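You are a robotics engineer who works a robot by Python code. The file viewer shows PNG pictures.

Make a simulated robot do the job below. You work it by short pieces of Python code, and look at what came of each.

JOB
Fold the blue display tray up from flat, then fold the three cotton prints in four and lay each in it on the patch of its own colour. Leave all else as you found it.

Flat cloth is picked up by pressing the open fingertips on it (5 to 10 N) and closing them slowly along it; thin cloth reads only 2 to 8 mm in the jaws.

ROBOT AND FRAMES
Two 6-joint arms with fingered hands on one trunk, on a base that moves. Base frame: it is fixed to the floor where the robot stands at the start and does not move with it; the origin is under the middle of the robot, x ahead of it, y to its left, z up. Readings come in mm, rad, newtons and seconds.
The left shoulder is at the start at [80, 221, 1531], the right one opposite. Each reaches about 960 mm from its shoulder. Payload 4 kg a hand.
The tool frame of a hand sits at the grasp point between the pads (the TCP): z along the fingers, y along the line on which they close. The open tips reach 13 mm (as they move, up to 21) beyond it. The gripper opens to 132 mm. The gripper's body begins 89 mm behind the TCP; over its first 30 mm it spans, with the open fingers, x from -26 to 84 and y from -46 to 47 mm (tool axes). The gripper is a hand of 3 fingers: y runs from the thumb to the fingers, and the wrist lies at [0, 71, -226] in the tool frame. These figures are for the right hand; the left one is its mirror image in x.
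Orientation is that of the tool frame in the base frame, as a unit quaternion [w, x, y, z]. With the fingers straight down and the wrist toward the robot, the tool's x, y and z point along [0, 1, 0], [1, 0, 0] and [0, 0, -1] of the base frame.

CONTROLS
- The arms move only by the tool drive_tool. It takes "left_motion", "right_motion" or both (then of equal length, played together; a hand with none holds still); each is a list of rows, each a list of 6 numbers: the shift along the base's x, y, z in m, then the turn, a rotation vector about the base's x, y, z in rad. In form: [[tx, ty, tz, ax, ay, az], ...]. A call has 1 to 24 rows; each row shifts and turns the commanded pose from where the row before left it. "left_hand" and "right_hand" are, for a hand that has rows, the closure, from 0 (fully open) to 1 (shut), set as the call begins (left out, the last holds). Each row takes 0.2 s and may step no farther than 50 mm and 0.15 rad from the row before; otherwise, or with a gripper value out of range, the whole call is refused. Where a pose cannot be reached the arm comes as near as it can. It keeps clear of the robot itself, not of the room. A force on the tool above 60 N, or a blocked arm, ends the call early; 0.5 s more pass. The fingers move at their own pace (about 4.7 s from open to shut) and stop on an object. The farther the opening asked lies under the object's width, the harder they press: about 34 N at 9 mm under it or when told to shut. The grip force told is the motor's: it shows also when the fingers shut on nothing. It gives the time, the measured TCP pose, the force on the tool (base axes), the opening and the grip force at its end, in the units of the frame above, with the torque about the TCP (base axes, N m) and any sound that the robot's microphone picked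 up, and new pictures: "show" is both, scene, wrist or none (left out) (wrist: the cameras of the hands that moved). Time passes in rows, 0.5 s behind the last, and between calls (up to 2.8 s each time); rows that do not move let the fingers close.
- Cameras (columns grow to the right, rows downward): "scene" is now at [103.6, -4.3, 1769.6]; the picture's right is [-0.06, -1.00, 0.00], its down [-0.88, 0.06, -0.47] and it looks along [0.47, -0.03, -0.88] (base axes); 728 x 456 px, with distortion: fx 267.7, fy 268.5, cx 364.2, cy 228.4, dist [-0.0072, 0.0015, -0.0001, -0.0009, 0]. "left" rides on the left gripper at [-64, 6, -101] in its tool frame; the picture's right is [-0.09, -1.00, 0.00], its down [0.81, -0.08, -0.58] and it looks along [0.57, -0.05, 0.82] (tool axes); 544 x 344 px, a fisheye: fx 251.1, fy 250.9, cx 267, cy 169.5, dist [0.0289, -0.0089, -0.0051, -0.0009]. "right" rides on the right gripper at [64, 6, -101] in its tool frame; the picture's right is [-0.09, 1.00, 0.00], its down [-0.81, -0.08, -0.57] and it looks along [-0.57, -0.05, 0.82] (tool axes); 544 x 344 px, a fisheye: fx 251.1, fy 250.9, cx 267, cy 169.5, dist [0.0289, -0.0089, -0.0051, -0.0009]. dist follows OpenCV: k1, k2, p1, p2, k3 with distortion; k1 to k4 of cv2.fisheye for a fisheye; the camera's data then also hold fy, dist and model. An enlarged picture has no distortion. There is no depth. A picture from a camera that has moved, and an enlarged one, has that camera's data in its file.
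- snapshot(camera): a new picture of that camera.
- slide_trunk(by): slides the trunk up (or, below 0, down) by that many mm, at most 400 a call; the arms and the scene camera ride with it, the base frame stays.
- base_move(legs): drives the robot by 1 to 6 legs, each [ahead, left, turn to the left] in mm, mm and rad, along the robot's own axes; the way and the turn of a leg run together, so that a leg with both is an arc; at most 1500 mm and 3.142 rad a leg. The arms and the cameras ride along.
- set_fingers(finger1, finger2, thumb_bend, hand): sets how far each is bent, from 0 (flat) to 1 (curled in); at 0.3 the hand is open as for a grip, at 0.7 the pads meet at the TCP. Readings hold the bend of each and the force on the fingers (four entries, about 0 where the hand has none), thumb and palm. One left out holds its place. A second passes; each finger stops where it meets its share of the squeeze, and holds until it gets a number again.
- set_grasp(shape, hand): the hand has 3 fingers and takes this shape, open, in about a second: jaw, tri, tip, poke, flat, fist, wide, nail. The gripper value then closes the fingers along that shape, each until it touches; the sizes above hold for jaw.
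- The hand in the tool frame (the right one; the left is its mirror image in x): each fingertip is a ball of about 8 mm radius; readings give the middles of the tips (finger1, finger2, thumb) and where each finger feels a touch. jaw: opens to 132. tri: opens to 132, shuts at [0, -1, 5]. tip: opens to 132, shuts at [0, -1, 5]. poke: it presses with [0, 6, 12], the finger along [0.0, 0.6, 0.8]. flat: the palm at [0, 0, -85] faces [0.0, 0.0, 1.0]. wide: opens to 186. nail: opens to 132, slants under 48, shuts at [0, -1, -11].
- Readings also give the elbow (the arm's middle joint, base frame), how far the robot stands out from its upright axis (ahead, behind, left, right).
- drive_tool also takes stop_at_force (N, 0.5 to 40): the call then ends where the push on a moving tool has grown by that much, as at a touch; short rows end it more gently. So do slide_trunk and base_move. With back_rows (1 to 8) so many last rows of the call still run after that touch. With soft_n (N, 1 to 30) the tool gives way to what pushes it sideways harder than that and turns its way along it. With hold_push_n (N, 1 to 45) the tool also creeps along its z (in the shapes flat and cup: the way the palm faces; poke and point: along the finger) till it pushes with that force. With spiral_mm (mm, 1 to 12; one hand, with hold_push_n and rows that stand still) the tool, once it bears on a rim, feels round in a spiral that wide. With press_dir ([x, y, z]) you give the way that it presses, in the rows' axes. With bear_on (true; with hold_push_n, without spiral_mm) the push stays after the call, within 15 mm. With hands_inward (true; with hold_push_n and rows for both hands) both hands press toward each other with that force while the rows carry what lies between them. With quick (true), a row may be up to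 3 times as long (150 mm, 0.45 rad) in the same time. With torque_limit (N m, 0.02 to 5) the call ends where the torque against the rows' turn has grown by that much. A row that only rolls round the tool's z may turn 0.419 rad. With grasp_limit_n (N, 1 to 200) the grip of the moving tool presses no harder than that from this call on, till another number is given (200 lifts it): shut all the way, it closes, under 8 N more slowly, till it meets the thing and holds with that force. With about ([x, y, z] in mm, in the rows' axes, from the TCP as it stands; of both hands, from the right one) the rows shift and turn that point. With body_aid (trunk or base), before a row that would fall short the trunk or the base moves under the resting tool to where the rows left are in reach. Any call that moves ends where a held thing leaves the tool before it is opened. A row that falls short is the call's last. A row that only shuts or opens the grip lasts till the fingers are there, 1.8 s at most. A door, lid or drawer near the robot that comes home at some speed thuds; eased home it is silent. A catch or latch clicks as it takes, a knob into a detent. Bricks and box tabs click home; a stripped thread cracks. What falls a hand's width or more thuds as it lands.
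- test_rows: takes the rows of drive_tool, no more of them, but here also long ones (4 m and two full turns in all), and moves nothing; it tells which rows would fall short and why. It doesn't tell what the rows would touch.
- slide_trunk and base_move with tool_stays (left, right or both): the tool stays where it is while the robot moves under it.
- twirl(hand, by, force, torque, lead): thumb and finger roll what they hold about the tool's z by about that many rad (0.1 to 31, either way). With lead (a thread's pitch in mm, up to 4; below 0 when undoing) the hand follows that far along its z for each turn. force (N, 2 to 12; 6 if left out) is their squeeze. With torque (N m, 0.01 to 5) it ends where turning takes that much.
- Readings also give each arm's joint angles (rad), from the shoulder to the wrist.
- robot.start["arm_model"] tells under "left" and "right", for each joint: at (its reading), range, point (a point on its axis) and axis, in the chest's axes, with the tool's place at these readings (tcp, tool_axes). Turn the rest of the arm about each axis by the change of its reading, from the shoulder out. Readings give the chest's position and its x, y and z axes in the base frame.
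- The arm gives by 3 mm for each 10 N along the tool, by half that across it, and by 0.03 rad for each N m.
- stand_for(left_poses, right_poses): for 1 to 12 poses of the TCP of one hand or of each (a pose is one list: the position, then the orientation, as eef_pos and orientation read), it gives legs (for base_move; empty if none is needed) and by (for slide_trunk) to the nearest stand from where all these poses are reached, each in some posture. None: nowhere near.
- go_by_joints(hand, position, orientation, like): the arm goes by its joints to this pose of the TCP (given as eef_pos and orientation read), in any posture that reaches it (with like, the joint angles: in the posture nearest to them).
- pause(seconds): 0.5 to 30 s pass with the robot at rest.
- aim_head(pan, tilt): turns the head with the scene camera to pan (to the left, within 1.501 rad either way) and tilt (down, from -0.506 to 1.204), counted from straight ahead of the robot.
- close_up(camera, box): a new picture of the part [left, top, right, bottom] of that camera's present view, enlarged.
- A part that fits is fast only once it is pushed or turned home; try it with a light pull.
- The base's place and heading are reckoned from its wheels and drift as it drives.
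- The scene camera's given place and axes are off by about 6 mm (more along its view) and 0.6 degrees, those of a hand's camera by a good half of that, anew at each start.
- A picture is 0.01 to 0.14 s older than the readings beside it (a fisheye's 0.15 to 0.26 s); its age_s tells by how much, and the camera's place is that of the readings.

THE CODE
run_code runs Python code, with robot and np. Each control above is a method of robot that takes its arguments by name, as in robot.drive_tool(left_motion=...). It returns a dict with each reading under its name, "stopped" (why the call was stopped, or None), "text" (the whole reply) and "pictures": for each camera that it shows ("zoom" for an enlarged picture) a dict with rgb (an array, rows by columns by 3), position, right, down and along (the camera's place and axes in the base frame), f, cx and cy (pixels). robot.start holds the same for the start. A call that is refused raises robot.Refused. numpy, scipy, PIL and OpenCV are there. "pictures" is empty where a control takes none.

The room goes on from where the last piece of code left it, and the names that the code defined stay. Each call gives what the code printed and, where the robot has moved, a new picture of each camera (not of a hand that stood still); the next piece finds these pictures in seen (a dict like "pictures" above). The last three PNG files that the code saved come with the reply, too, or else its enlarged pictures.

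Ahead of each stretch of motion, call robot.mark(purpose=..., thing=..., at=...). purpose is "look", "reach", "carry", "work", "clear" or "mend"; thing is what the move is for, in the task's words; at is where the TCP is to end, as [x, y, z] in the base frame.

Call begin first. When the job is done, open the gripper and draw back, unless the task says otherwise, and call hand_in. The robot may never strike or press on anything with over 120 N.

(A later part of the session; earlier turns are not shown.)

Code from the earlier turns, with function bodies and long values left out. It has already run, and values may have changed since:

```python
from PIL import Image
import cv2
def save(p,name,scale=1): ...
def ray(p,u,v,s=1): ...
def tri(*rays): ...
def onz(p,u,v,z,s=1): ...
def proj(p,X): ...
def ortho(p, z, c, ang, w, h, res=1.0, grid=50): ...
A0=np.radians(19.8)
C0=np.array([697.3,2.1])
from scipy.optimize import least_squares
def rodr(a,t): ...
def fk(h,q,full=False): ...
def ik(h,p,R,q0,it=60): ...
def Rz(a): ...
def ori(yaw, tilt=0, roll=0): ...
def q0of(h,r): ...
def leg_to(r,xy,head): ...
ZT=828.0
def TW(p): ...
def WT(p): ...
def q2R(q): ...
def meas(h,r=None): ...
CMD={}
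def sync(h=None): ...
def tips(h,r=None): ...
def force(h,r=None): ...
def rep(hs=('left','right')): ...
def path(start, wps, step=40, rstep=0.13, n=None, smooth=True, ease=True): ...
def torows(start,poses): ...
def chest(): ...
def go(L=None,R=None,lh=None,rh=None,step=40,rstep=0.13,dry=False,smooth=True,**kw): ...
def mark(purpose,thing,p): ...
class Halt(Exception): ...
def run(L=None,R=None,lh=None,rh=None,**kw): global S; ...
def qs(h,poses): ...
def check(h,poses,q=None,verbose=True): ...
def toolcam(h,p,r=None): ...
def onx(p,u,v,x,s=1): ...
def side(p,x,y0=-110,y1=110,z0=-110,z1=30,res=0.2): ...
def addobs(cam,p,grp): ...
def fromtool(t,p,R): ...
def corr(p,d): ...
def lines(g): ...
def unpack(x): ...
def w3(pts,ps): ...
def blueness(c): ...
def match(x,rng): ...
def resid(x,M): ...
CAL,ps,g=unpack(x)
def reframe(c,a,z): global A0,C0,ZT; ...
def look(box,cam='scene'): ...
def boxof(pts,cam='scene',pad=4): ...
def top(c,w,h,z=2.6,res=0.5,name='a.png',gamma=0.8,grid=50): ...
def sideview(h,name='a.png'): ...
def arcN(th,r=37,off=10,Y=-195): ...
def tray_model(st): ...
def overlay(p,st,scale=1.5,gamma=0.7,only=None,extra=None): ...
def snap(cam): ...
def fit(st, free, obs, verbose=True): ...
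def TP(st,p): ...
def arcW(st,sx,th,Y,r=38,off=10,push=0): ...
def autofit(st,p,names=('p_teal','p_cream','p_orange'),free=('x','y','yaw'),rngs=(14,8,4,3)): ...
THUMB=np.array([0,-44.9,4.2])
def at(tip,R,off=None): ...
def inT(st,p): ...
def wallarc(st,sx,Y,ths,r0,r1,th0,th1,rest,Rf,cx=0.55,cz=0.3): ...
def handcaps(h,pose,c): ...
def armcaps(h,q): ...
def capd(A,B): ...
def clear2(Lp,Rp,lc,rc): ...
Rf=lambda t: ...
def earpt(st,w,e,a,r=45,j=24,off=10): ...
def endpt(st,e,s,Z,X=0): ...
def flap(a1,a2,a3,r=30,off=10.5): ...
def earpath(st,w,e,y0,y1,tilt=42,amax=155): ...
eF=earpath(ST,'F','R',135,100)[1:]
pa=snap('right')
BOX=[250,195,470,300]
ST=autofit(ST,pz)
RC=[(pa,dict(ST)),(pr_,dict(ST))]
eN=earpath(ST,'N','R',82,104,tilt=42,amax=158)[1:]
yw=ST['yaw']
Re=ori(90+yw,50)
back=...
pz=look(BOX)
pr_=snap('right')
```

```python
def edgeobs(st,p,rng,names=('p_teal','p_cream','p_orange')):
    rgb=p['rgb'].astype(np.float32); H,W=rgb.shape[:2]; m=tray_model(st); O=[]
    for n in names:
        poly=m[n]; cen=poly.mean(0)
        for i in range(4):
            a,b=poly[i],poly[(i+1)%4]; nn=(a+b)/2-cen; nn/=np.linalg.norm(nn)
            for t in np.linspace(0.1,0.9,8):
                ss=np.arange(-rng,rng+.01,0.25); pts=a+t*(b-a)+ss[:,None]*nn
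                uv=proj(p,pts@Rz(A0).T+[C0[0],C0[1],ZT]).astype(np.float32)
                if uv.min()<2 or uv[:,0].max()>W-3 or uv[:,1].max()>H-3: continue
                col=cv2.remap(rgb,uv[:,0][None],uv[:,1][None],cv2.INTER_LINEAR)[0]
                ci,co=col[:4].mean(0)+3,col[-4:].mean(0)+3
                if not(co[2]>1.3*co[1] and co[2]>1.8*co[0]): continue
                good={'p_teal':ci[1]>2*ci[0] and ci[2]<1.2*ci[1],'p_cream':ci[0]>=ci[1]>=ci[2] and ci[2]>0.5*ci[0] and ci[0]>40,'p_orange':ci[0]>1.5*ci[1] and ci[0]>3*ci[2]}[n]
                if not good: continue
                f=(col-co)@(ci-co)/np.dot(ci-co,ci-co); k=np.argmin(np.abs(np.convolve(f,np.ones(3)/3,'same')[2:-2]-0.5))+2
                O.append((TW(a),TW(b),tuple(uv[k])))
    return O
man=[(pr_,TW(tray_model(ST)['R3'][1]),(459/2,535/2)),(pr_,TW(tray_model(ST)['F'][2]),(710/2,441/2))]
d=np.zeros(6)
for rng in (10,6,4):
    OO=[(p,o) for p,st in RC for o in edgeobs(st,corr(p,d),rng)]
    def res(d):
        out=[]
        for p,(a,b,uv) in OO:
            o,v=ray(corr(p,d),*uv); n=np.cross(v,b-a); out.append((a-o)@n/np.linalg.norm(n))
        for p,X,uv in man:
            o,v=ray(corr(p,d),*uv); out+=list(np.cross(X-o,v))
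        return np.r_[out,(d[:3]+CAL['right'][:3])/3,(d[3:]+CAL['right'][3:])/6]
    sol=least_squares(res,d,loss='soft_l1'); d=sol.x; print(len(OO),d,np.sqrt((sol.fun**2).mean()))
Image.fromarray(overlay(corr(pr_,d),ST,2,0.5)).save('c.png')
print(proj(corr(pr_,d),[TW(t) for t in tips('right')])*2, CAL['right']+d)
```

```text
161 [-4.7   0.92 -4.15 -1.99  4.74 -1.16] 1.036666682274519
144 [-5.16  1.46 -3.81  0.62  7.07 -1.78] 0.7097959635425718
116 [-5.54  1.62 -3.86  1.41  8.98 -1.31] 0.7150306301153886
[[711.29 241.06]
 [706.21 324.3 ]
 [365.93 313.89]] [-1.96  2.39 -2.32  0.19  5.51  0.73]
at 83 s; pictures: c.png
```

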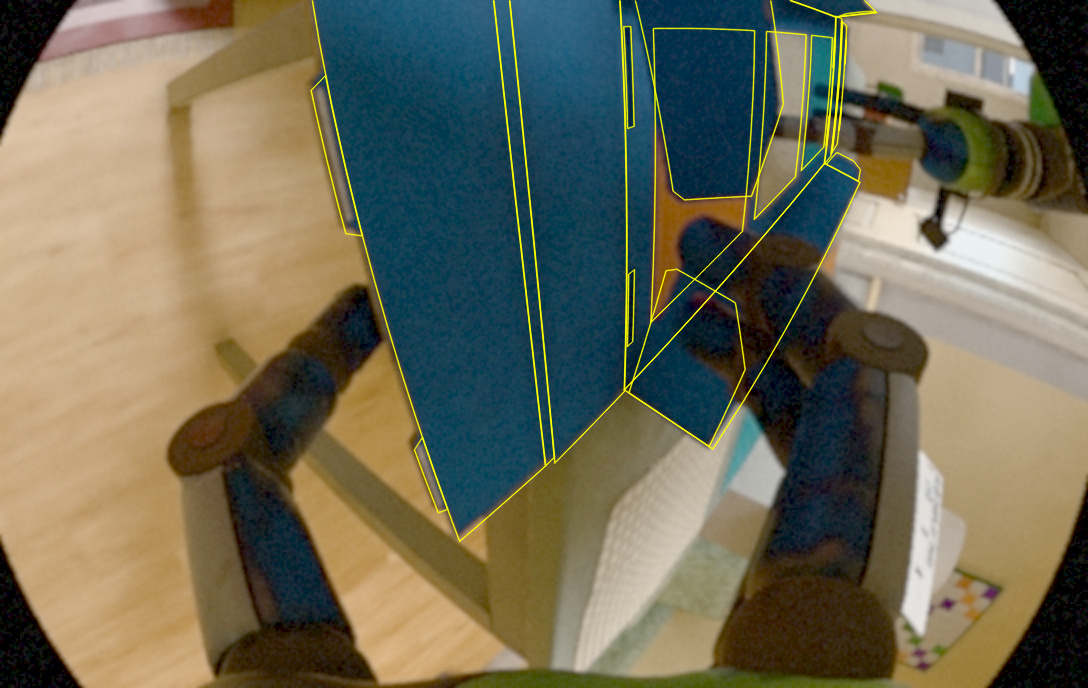

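```python
CAL['right']=CAL['right']+d
keys=np.array([(-3,0,0,35,50),(15,6,5,34,50),(30,12,10,33,50),(45,16,14,32,50),(60,20,17,31,50),(75,21,18,30,49),(88,23,19,30,47),(90,37,25,30,43),(90,50,30,30,38)],float)
cur=[at(endpt(ST,'R',*flap(*a[:3],r=a[3])),ori(90+yw,a[4])) for a in keys]
cur=path(CMD['right'],cur,step=20)
mark('work','right end wall of the blue display tray',cur[-1][0])
run(None,cur); rep(); print(inT(ST,tips('right')))
pz=look(BOX); pr_=snap('right'); ST.update(R1=90,R2=50,R3=30,FR=90,NR=90)
Image.fromarray(overlay(look([365,195,460,280]),ST,2,0.55)).save('b.png'); Image.fromarray(overlay(pr_,ST,2,0.5)).save('c.png')
pl_=look([440,60,544,260],'left'); Image.fromarray(overlay(pl_,None,1.6,0.5)).save('a.png')
```

```text
t 85.7 stopped: None
  left p [-44.6  23.7  14. ] cmd-p [-0.9  2.3 -7. ] drot [-0.002, 0.002, -0.006] F [-2.5 -3.  16.8] open 132.0 grip 0.0 ff [3.0, 7.0, 0.0, 0.1, 6.5, 0.0] q [-0.3   0.07  1.46  0.62 -1.23  1.94]
  right p [ -11.9 -174.4  106.2] cmd-p [-0.1  1.9 -2.1] drot [0.007, 0.004, -0.005] F [-1.2 -1.9  3.5] open 70.1 grip 0.0 ff [0.0, 0.0, 0.1, 0.1, 4.4, 0.1] q [ 0.06  0.19  1.55 -0.02 -1.73 -1.82]
[[ -13.04 -135.15  128.99]
 [  11.56 -134.37  129.68]
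 [  -0.05 -205.75   76.23]]
at 86 s; pictures: scene, right, b.png, c.png, a.png
```

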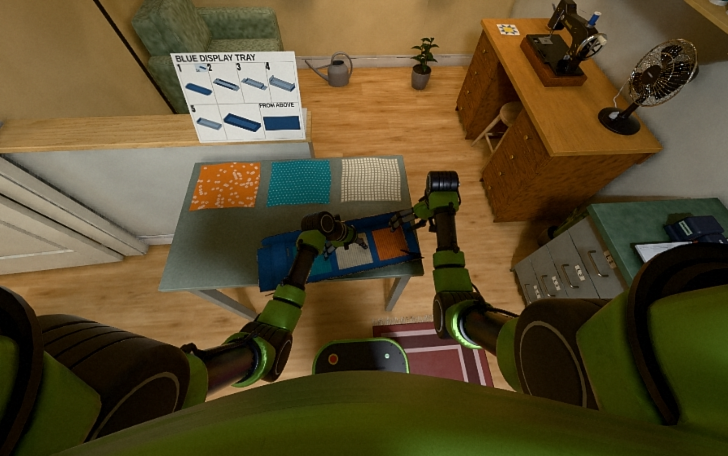

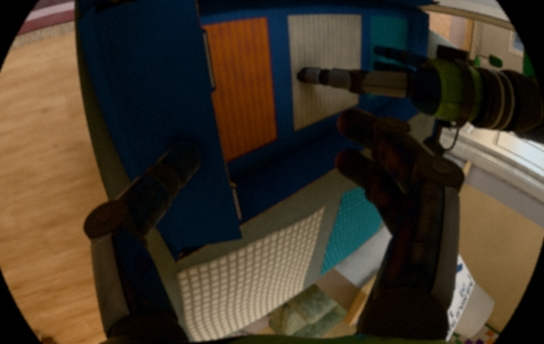

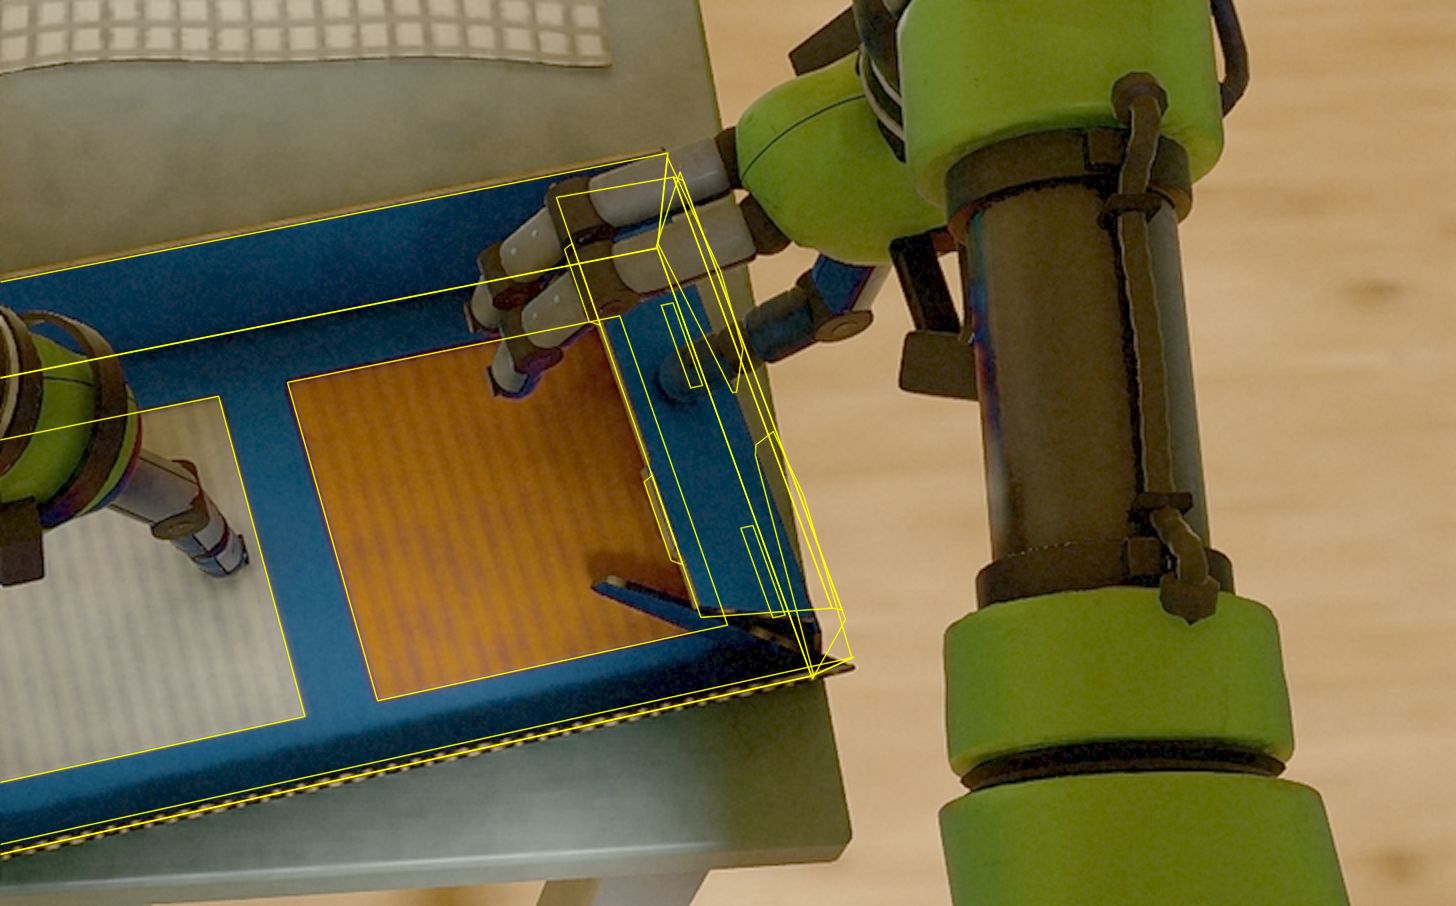

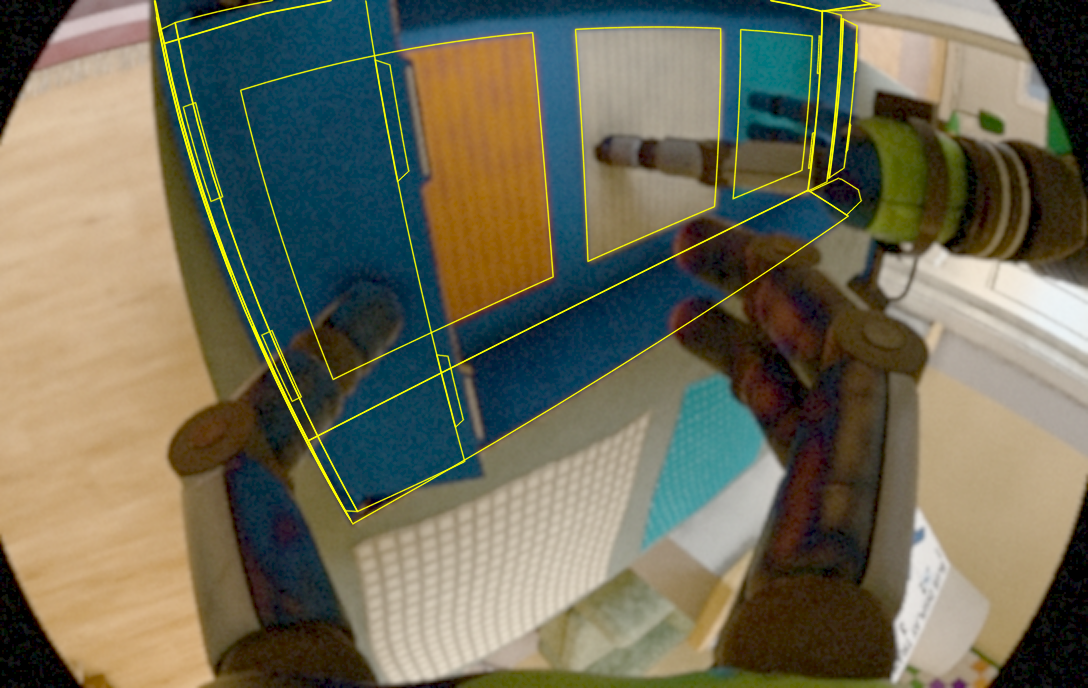

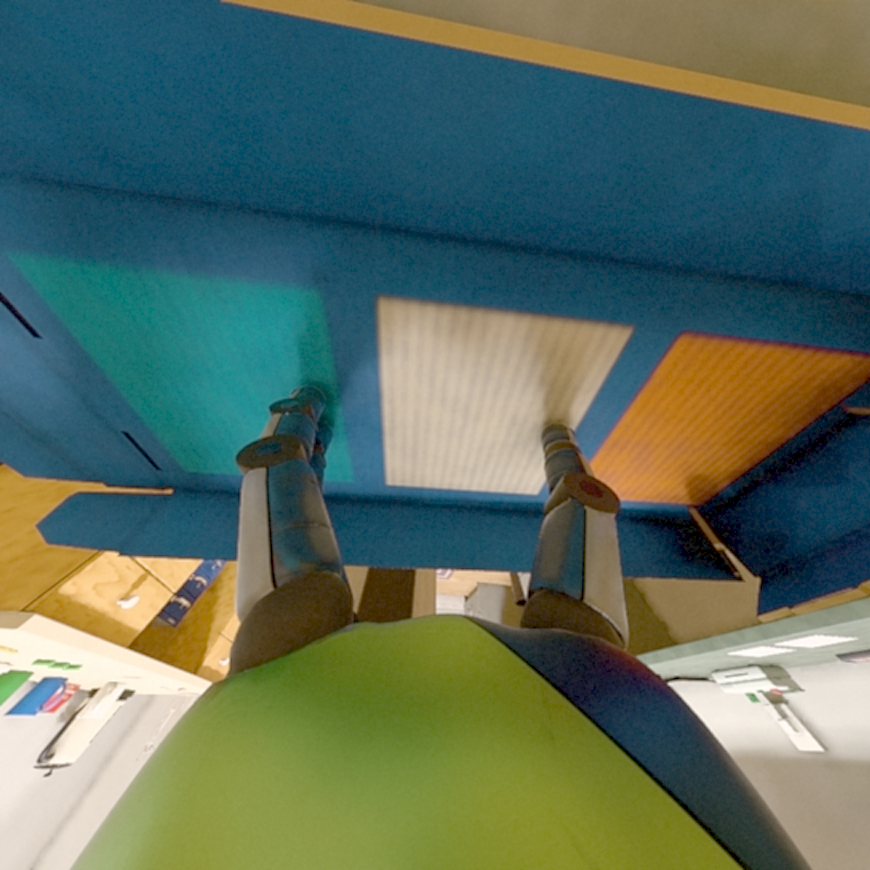

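```python
pzz=look([365,195,460,280])
o=[(pzz,2,'R3',2,(698,608)),(pr_,2,'R3',1,(483,476)),(pzz,2,'R2',(0,3),(760,450)),(pzz,2,'R2',(0,3),(815,615)),(pzz,2,'NR',3,(612,577)),(pzz,2,'NR',2,(595,590)),(pzz,2,'N',(1,2),(400,762)),(pzz,2,'N',(1,2),(700,698)),(pzz,2,'F',(1,2),(300,218)),(pzz,2,'F',(1,2),(600,160))]
s1=fit(dict(ST,R1=108,R2=28,R3=20,NR=135),['R1','R2','R3','NR','N','F'],o)
Image.fromarray(overlay(pzz,s1,2,0.55)).save('b.png'); Image.fromarray(overlay(pr_,s1,2,0.5)).save('c.png')
pl_=look([440,60,544,260],'left'); Image.fromarray(overlay(pl_,s1,2.4,0.5)[500:1000,800:]).resize((1010,1000)).save('a.png')
```

```text
{'R1': 99.0, 'R2': 1.1, 'R3': 58.0, 'NR': 146.8, 'N': 72.6, 'F': 71.6} rms 0.45 max 1.0
at 86 s; pictures: b.png, c.png, a.png
```

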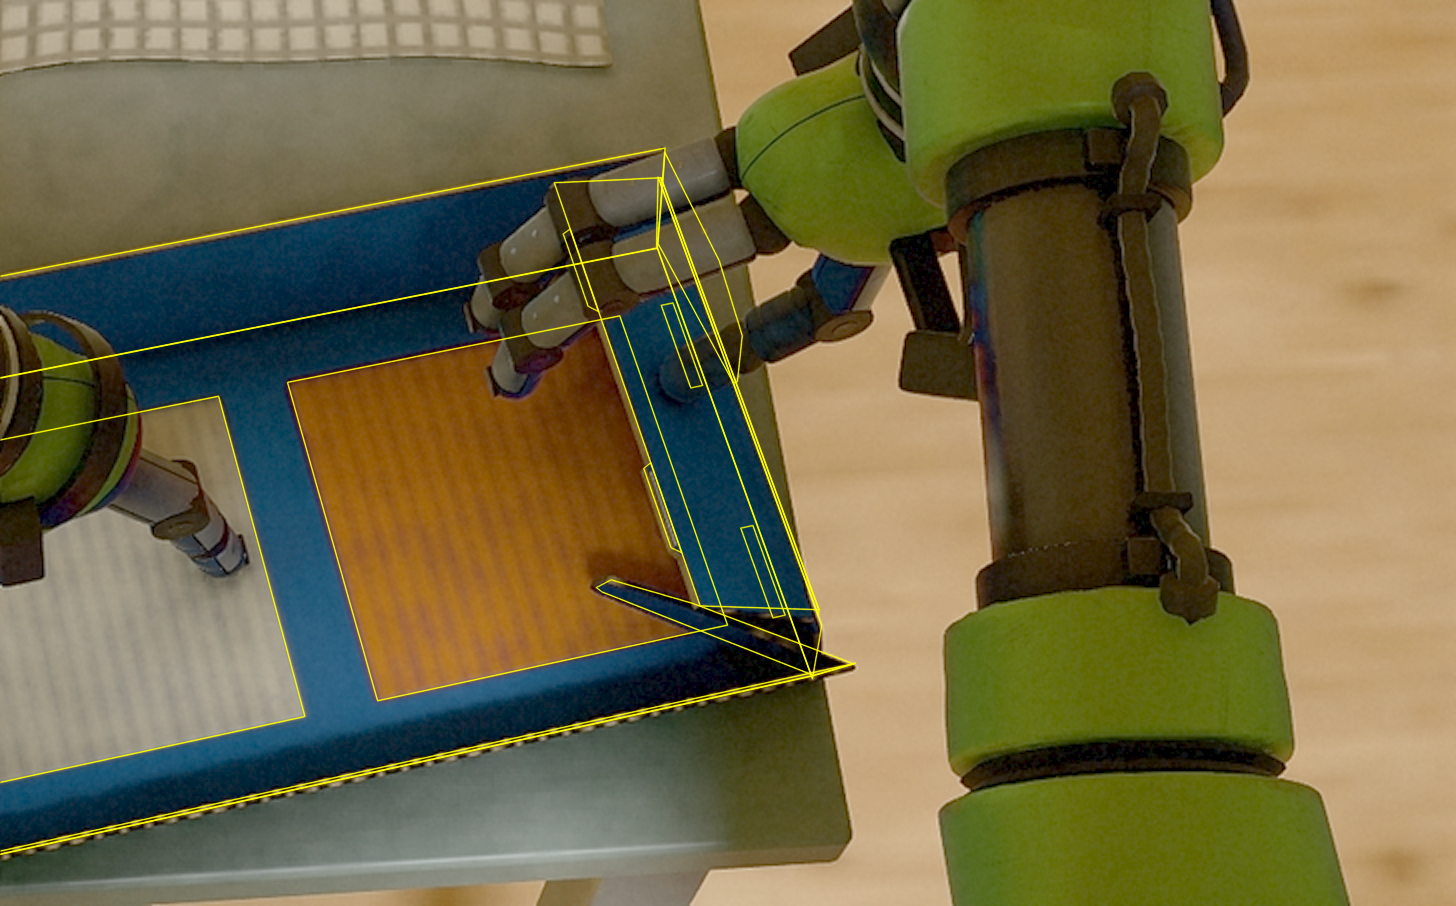

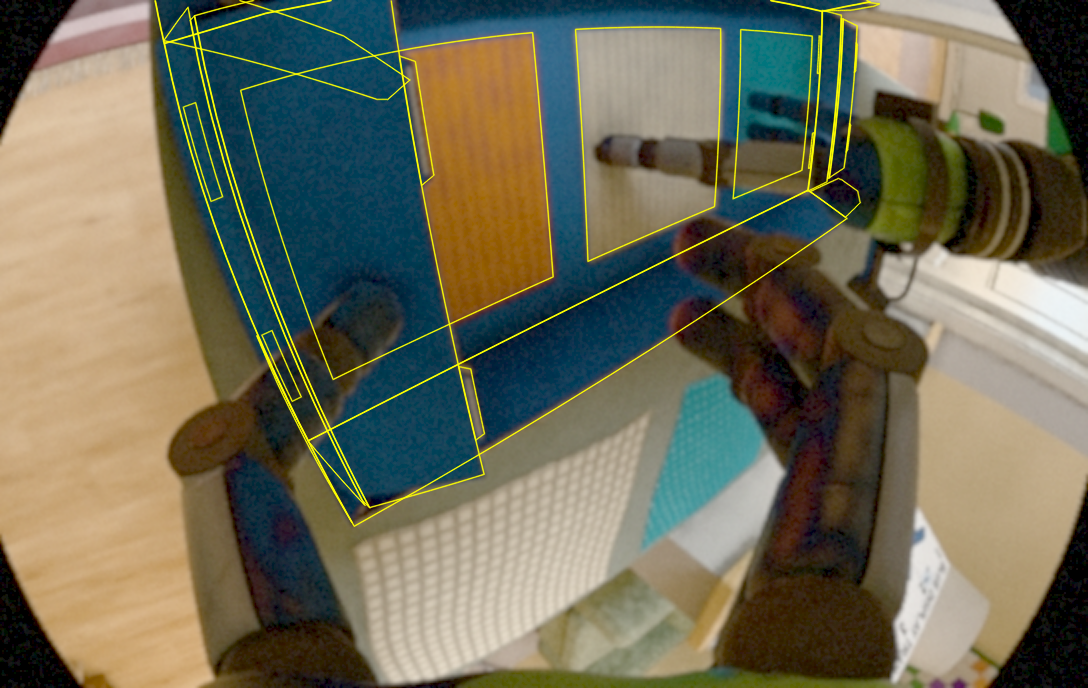

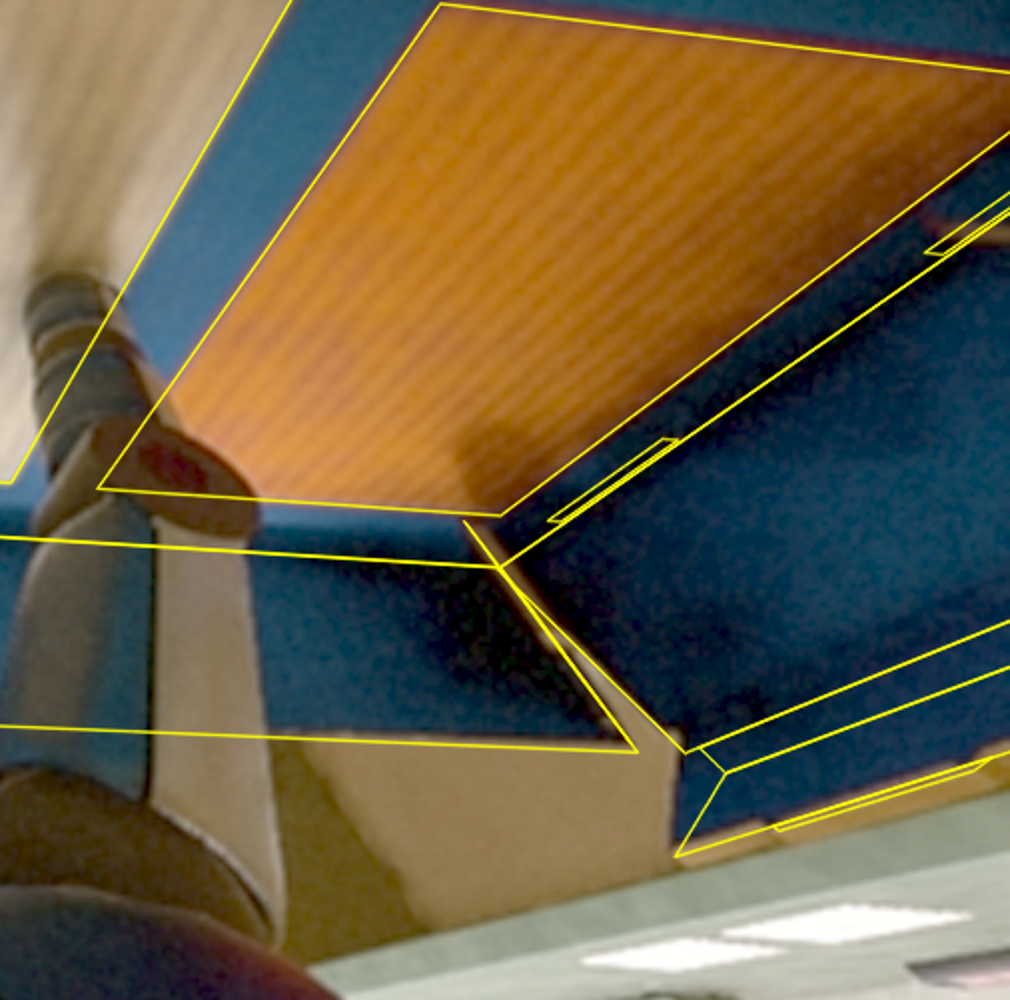

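```python
def ept(s,Z,tau,c=None,e='R',X=0):
    off=THUMB if c is None else np.array([0,-(74.7-66*c),4.2])
    return at(endpt(ST,e,s,Z,X),ori((90 if e=='R' else -90)+ST['yaw'],tau),off)
p1=[ept(-31,68,36),ept(-31,61,35)]
p2=path(p1[-1],[ept(-24,76,41),ept(-6,83,49),ept(13,70,58),ept(16,50,66),ept(15,31,72)],step=13,rstep=0.1)
check('right',p1+p2)
mark('work','right inner wall of the blue display tray',p1[-1][0])
run(None,p1); rep(['right']); pa=look([365,195,460,280])
mark('work','right end wall of the blue display tray',p2[-1][0])
run(None,p2); rep(['right']); print(inT(ST,tips('right')))
pzz=look([365,195,460,280]); pr_=snap('right'); ST.update(R1=85,R2=25,R3=21,FR=86,NR=86,N=74,F=73)
Image.fromarray(overlay(pa,None,2,0.55)).save('a.png'); Image.fromarray(overlay(pzz,ST,2,0.55)).save('b.png'); Image.fromarray(overlay(pr_,ST,2,0.5)).save('c.png')
```

```text
right n 12 err [0.04 0.  ] margin [1.48 1.35 0.66 2.39 0.25 0.77] min|q5| 1.56 end [ 0.39  0.52  0.69  0.48 -1.56 -2.23]
t 86.9 stopped: None
  right p [ -11.6 -172.7   94.4] cmd-p [-0.5  0.8 -4.2] drot [0.005, 0.002, -0.001] F [-2.   0.3 10.3] open 68.2 grip 0.1 ff [0.1, 0.0, 0.1, 0.0, 10.1, 0.1] q [ 0.04  0.18  1.53 -0.07 -1.7  -1.8 ]
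t 89.6 stopped: None
  right p [  -0.3 -244.6   84. ] cmd-p [-0.5  3.1 -9. ] drot [-0.008, 0.003, 0.001] F [-5.5 -2.6 28. ] open 55.7 grip 0.1 ff [0.1, 0.0, 0.1, 0.1, 27.4, 0.1] q [ 0.4   0.51  0.74  0.48 -1.59 -2.23]
[[ -12.82 -225.98  124.15]
 [  11.77 -225.82  125.15]
 [   0.05 -249.55   60.13]]
at 90 s; pictures: scene, right, a.png, b.png, c.png
```

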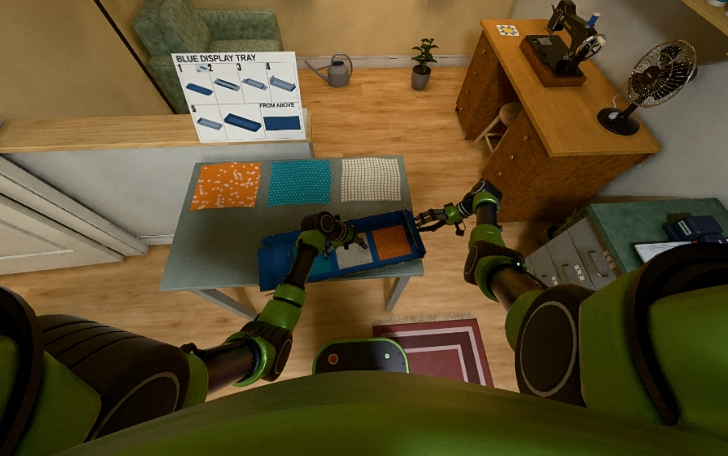

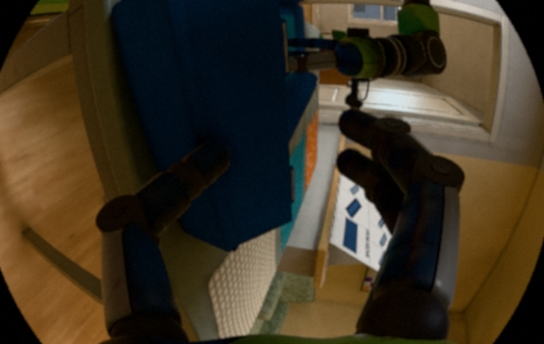

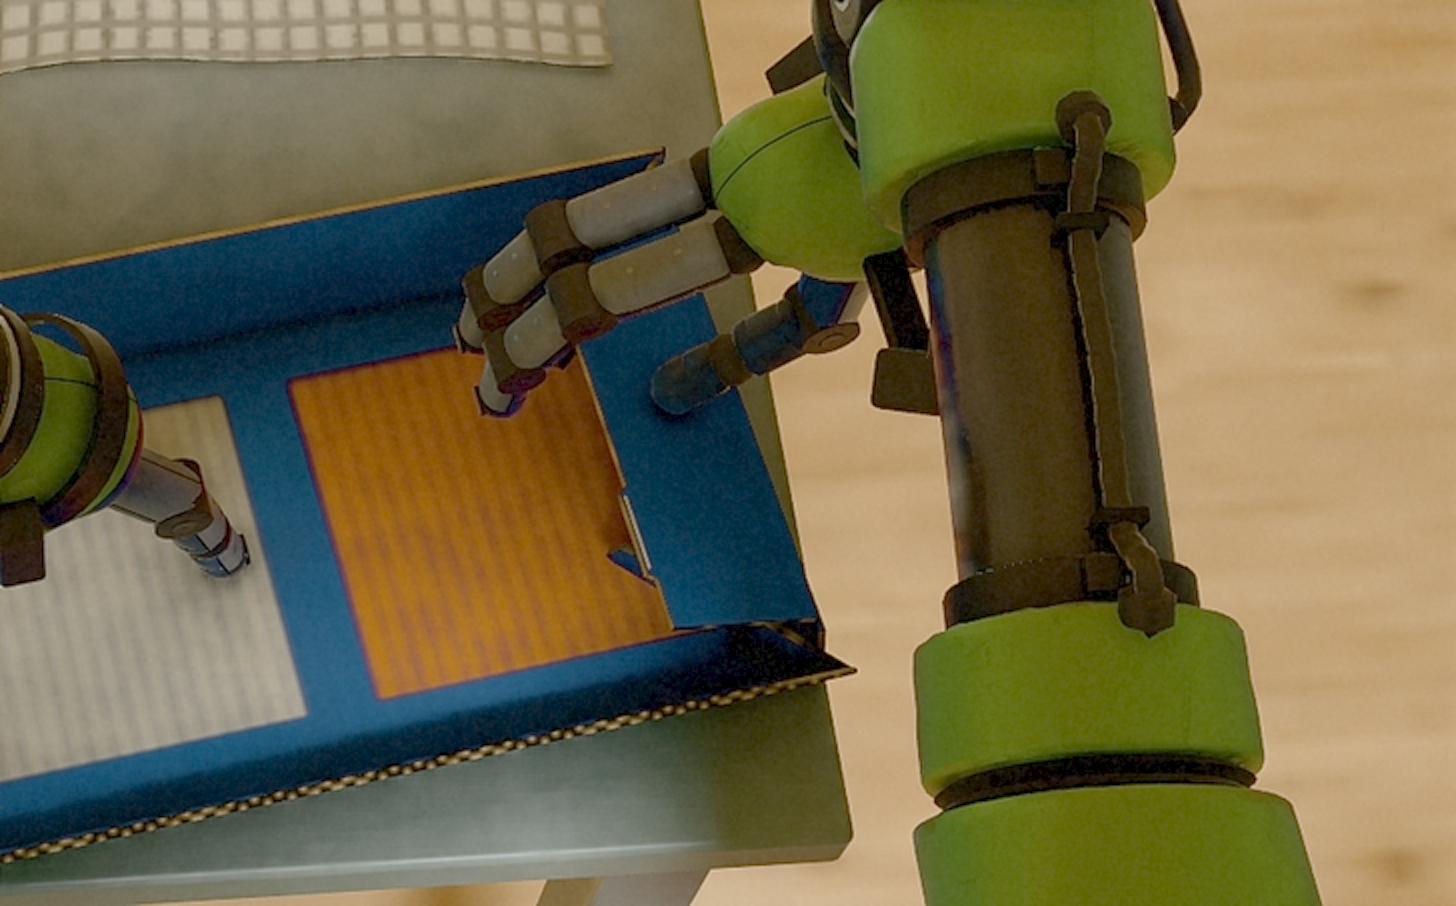

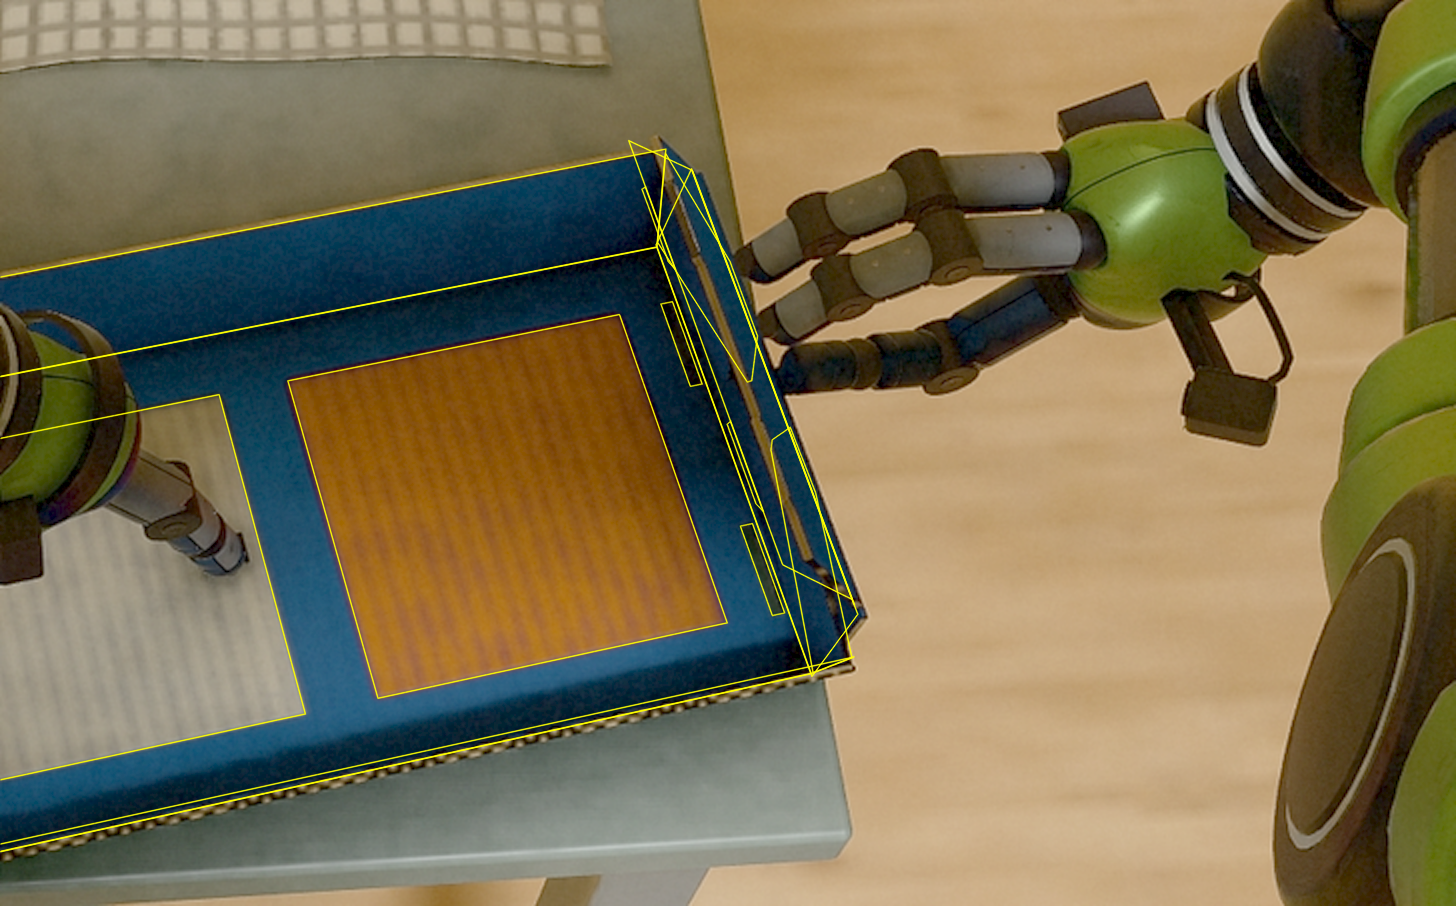

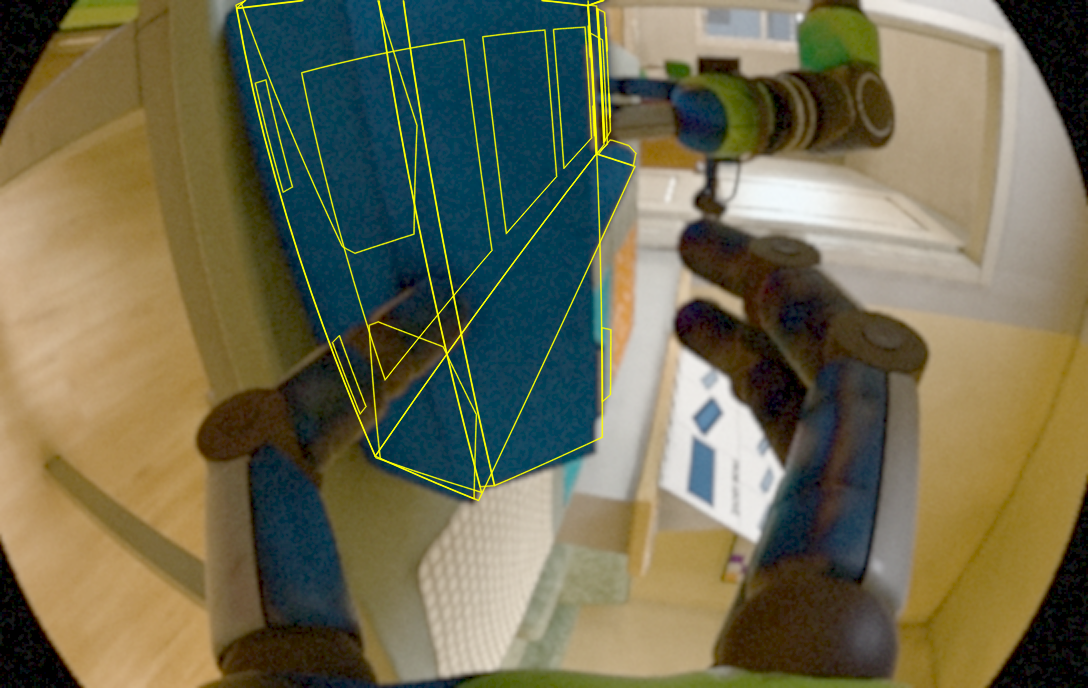

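```python
c=0.33
p1=path(CMD['right'],[ept(17,52,72),ept(36,53,72,0.42),ept(56,40,72,c),ept(52,23,72,c)],step=12)
p2=path(p1[-1],[ept(*(np.array([0,2.6])+33*np.array([np.cos(t),np.sin(t)])+12*np.array([np.sin(t),-np.cos(t)])),72,c) for t in np.radians([52,64,75,84])],step=8)
print(check('right',p1+p2))
mark('mend','right end wall of the blue display tray',p2[-1][0])
run(None,p1,rh=c); rep(['right']); pa=snap('right'); print(inT(ST,tips('right')))
if np.linalg.norm(force('right'))<6:
    run(None,p2); rep(['right']); print(inT(ST,tips('right')))
pzz=look([365,195,460,280]); pr_=snap('right'); ST.update(R1=84,R2=20,R3=16,N=72,F=72)
Image.fromarray(overlay(pa,dict(ST,R1=52),2,0.5)).save('a.png'); Image.fromarray(overlay(pzz,ST,2,0.55)).save('b.png'); Image.fromarray(overlay(pr_,ST,2,0.5)).save('c.png')
```

```text
right n 15 err [0.03 0.  ] margin [1.42 1.49 0.37 2.38 0.37 0.67] min|q5| 1.46 end [ 0.39  0.5   0.76  0.48 -1.6  -2.21]
True
t 92.6 stopped: None
  right p [   4.7 -276.7   75.3] cmd-p [ 0.2  1.2 -0.7] drot [-0.001, 0.004, -0.001] F [-2.  -0.1 -1. ] open 87.6 grip 0.0 ff [0.0, 0.0, 0.1, 0.1, 0.4, 0.0] q [ 0.45  0.62  0.53  0.46 -1.51 -2.32]
[[ -12.97 -255.62  123.32]
 [  11.13 -255.45  124.2 ]
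 [  -0.75 -288.75   22.36]]
t 94.6 stopped: None
  right p [  -1.4 -240.7   86. ] cmd-p [ 0.3  1.3 -0.2] drot [0.005, 0.005, 0.0] F [-1.  -2.2 -3.1] open 89.5 grip 0.1 ff [0.0, 0.0, 0.0, 0.0, 2.8, 0.1] q [ 0.39  0.47  0.82  0.48 -1.62 -2.21]
[[ -13.11 -218.84  133.89]
 [  10.99 -218.7   134.78]
 [  -0.23 -253.62   32.53]]
at 95 s; pictures: scene, right, a.png, b.png, c.png
```

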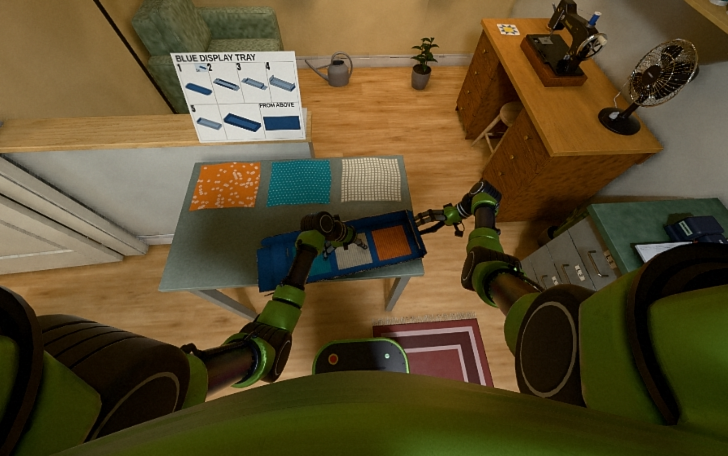

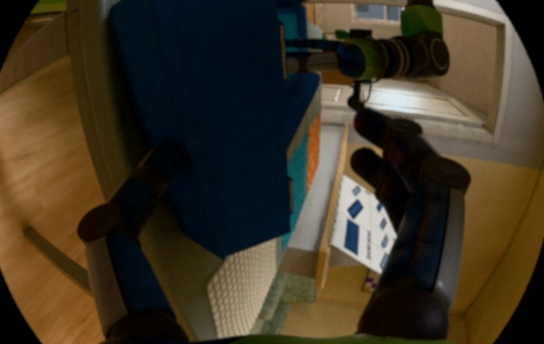

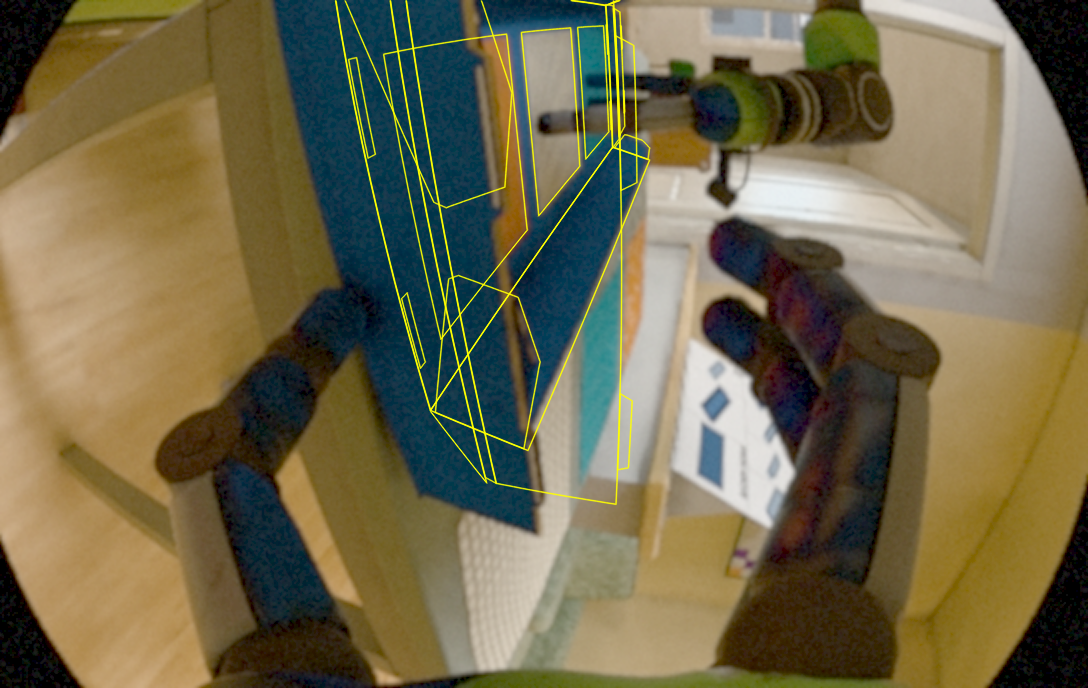

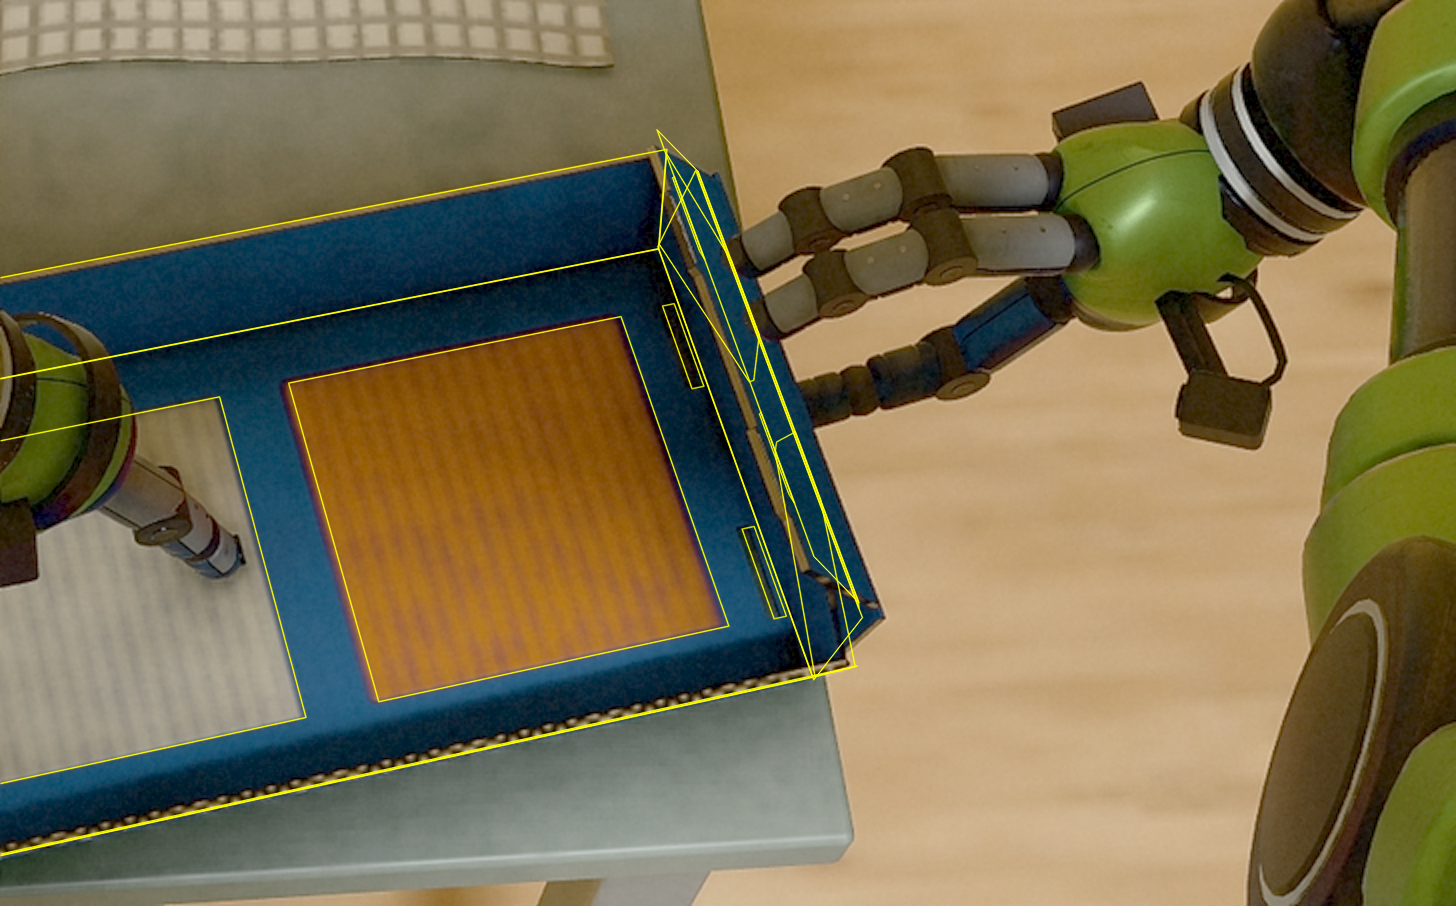

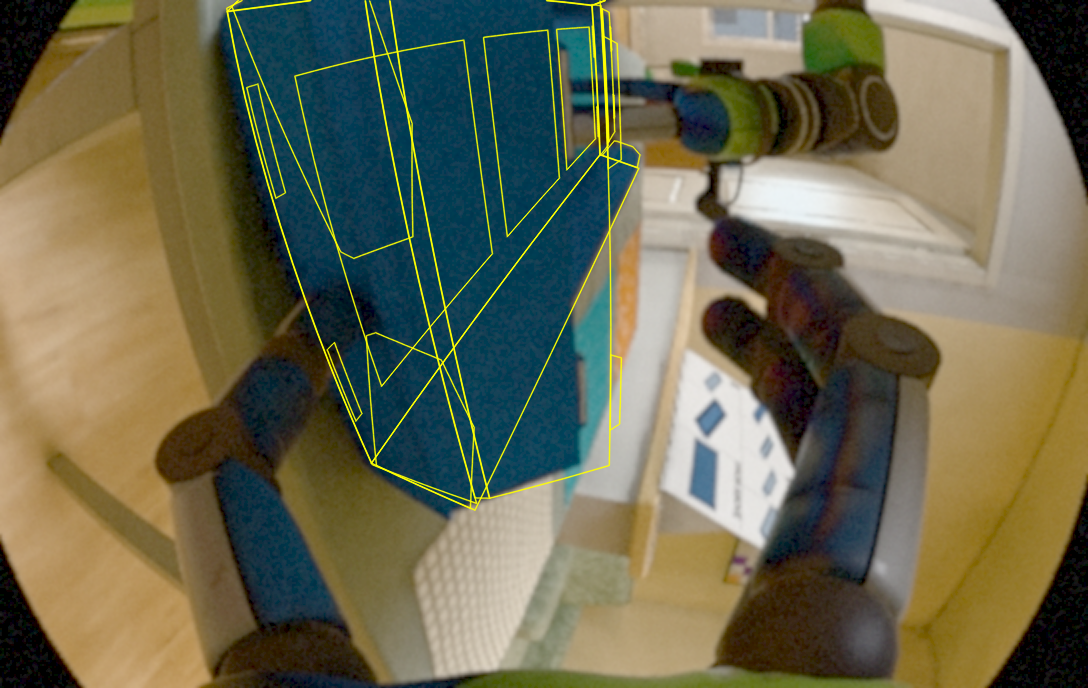

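```python
ST=autofit(ST,look(BOX),rngs=(6,4,3))
o=[(pzz,2,'R3',2,(806,572)),(pzz,2,'R3',1,(655,148)),(pzz,2,'R1',2,(882,618)),(pzz,2,'R1',1,(716,175)),(pr_,2,'R3',1,(579,465)),(pr_,2,'R1',1,(448,518))]
ST=fit(ST,['R1','R2','R3'],o)
for a,b in (((655,148),(579,465)),((716,175),(448,518))):
    X,e=tri(ray(pzz,*a,2),ray(pr_,*b,2)); print(inT(ST,WT(X)),e)
print(inT(ST,tips('right')))
Image.fromarray(overlay(pzz,ST,2,0.55)).save('b.png')
pl_=look([440,60,544,260],'left'); Image.fromarray(overlay(pl_,None,2.4,0.5)[400:1000,800:]).resize((1010,1200)).save('a.png')
```

```text
{'x': -39.5, 'y': -2.1, 'yaw': 9.3} rms 0.39 max 1.0
edge points 45
{'R1': 71.8, 'R2': -4.5, 'R3': 71.0} rms 1.36 max 4.5
[[  80.7  -220.09   87.63]] [0.6, 0.6]
[[  88.16 -252.06   46.09]] [0.1, 0.1]
[[ -13.52 -220.7   133.89]
 [  10.58 -220.56  134.78]
 [  -0.63 -255.48   32.53]]
at 95 s; pictures: b.png, a.png
```

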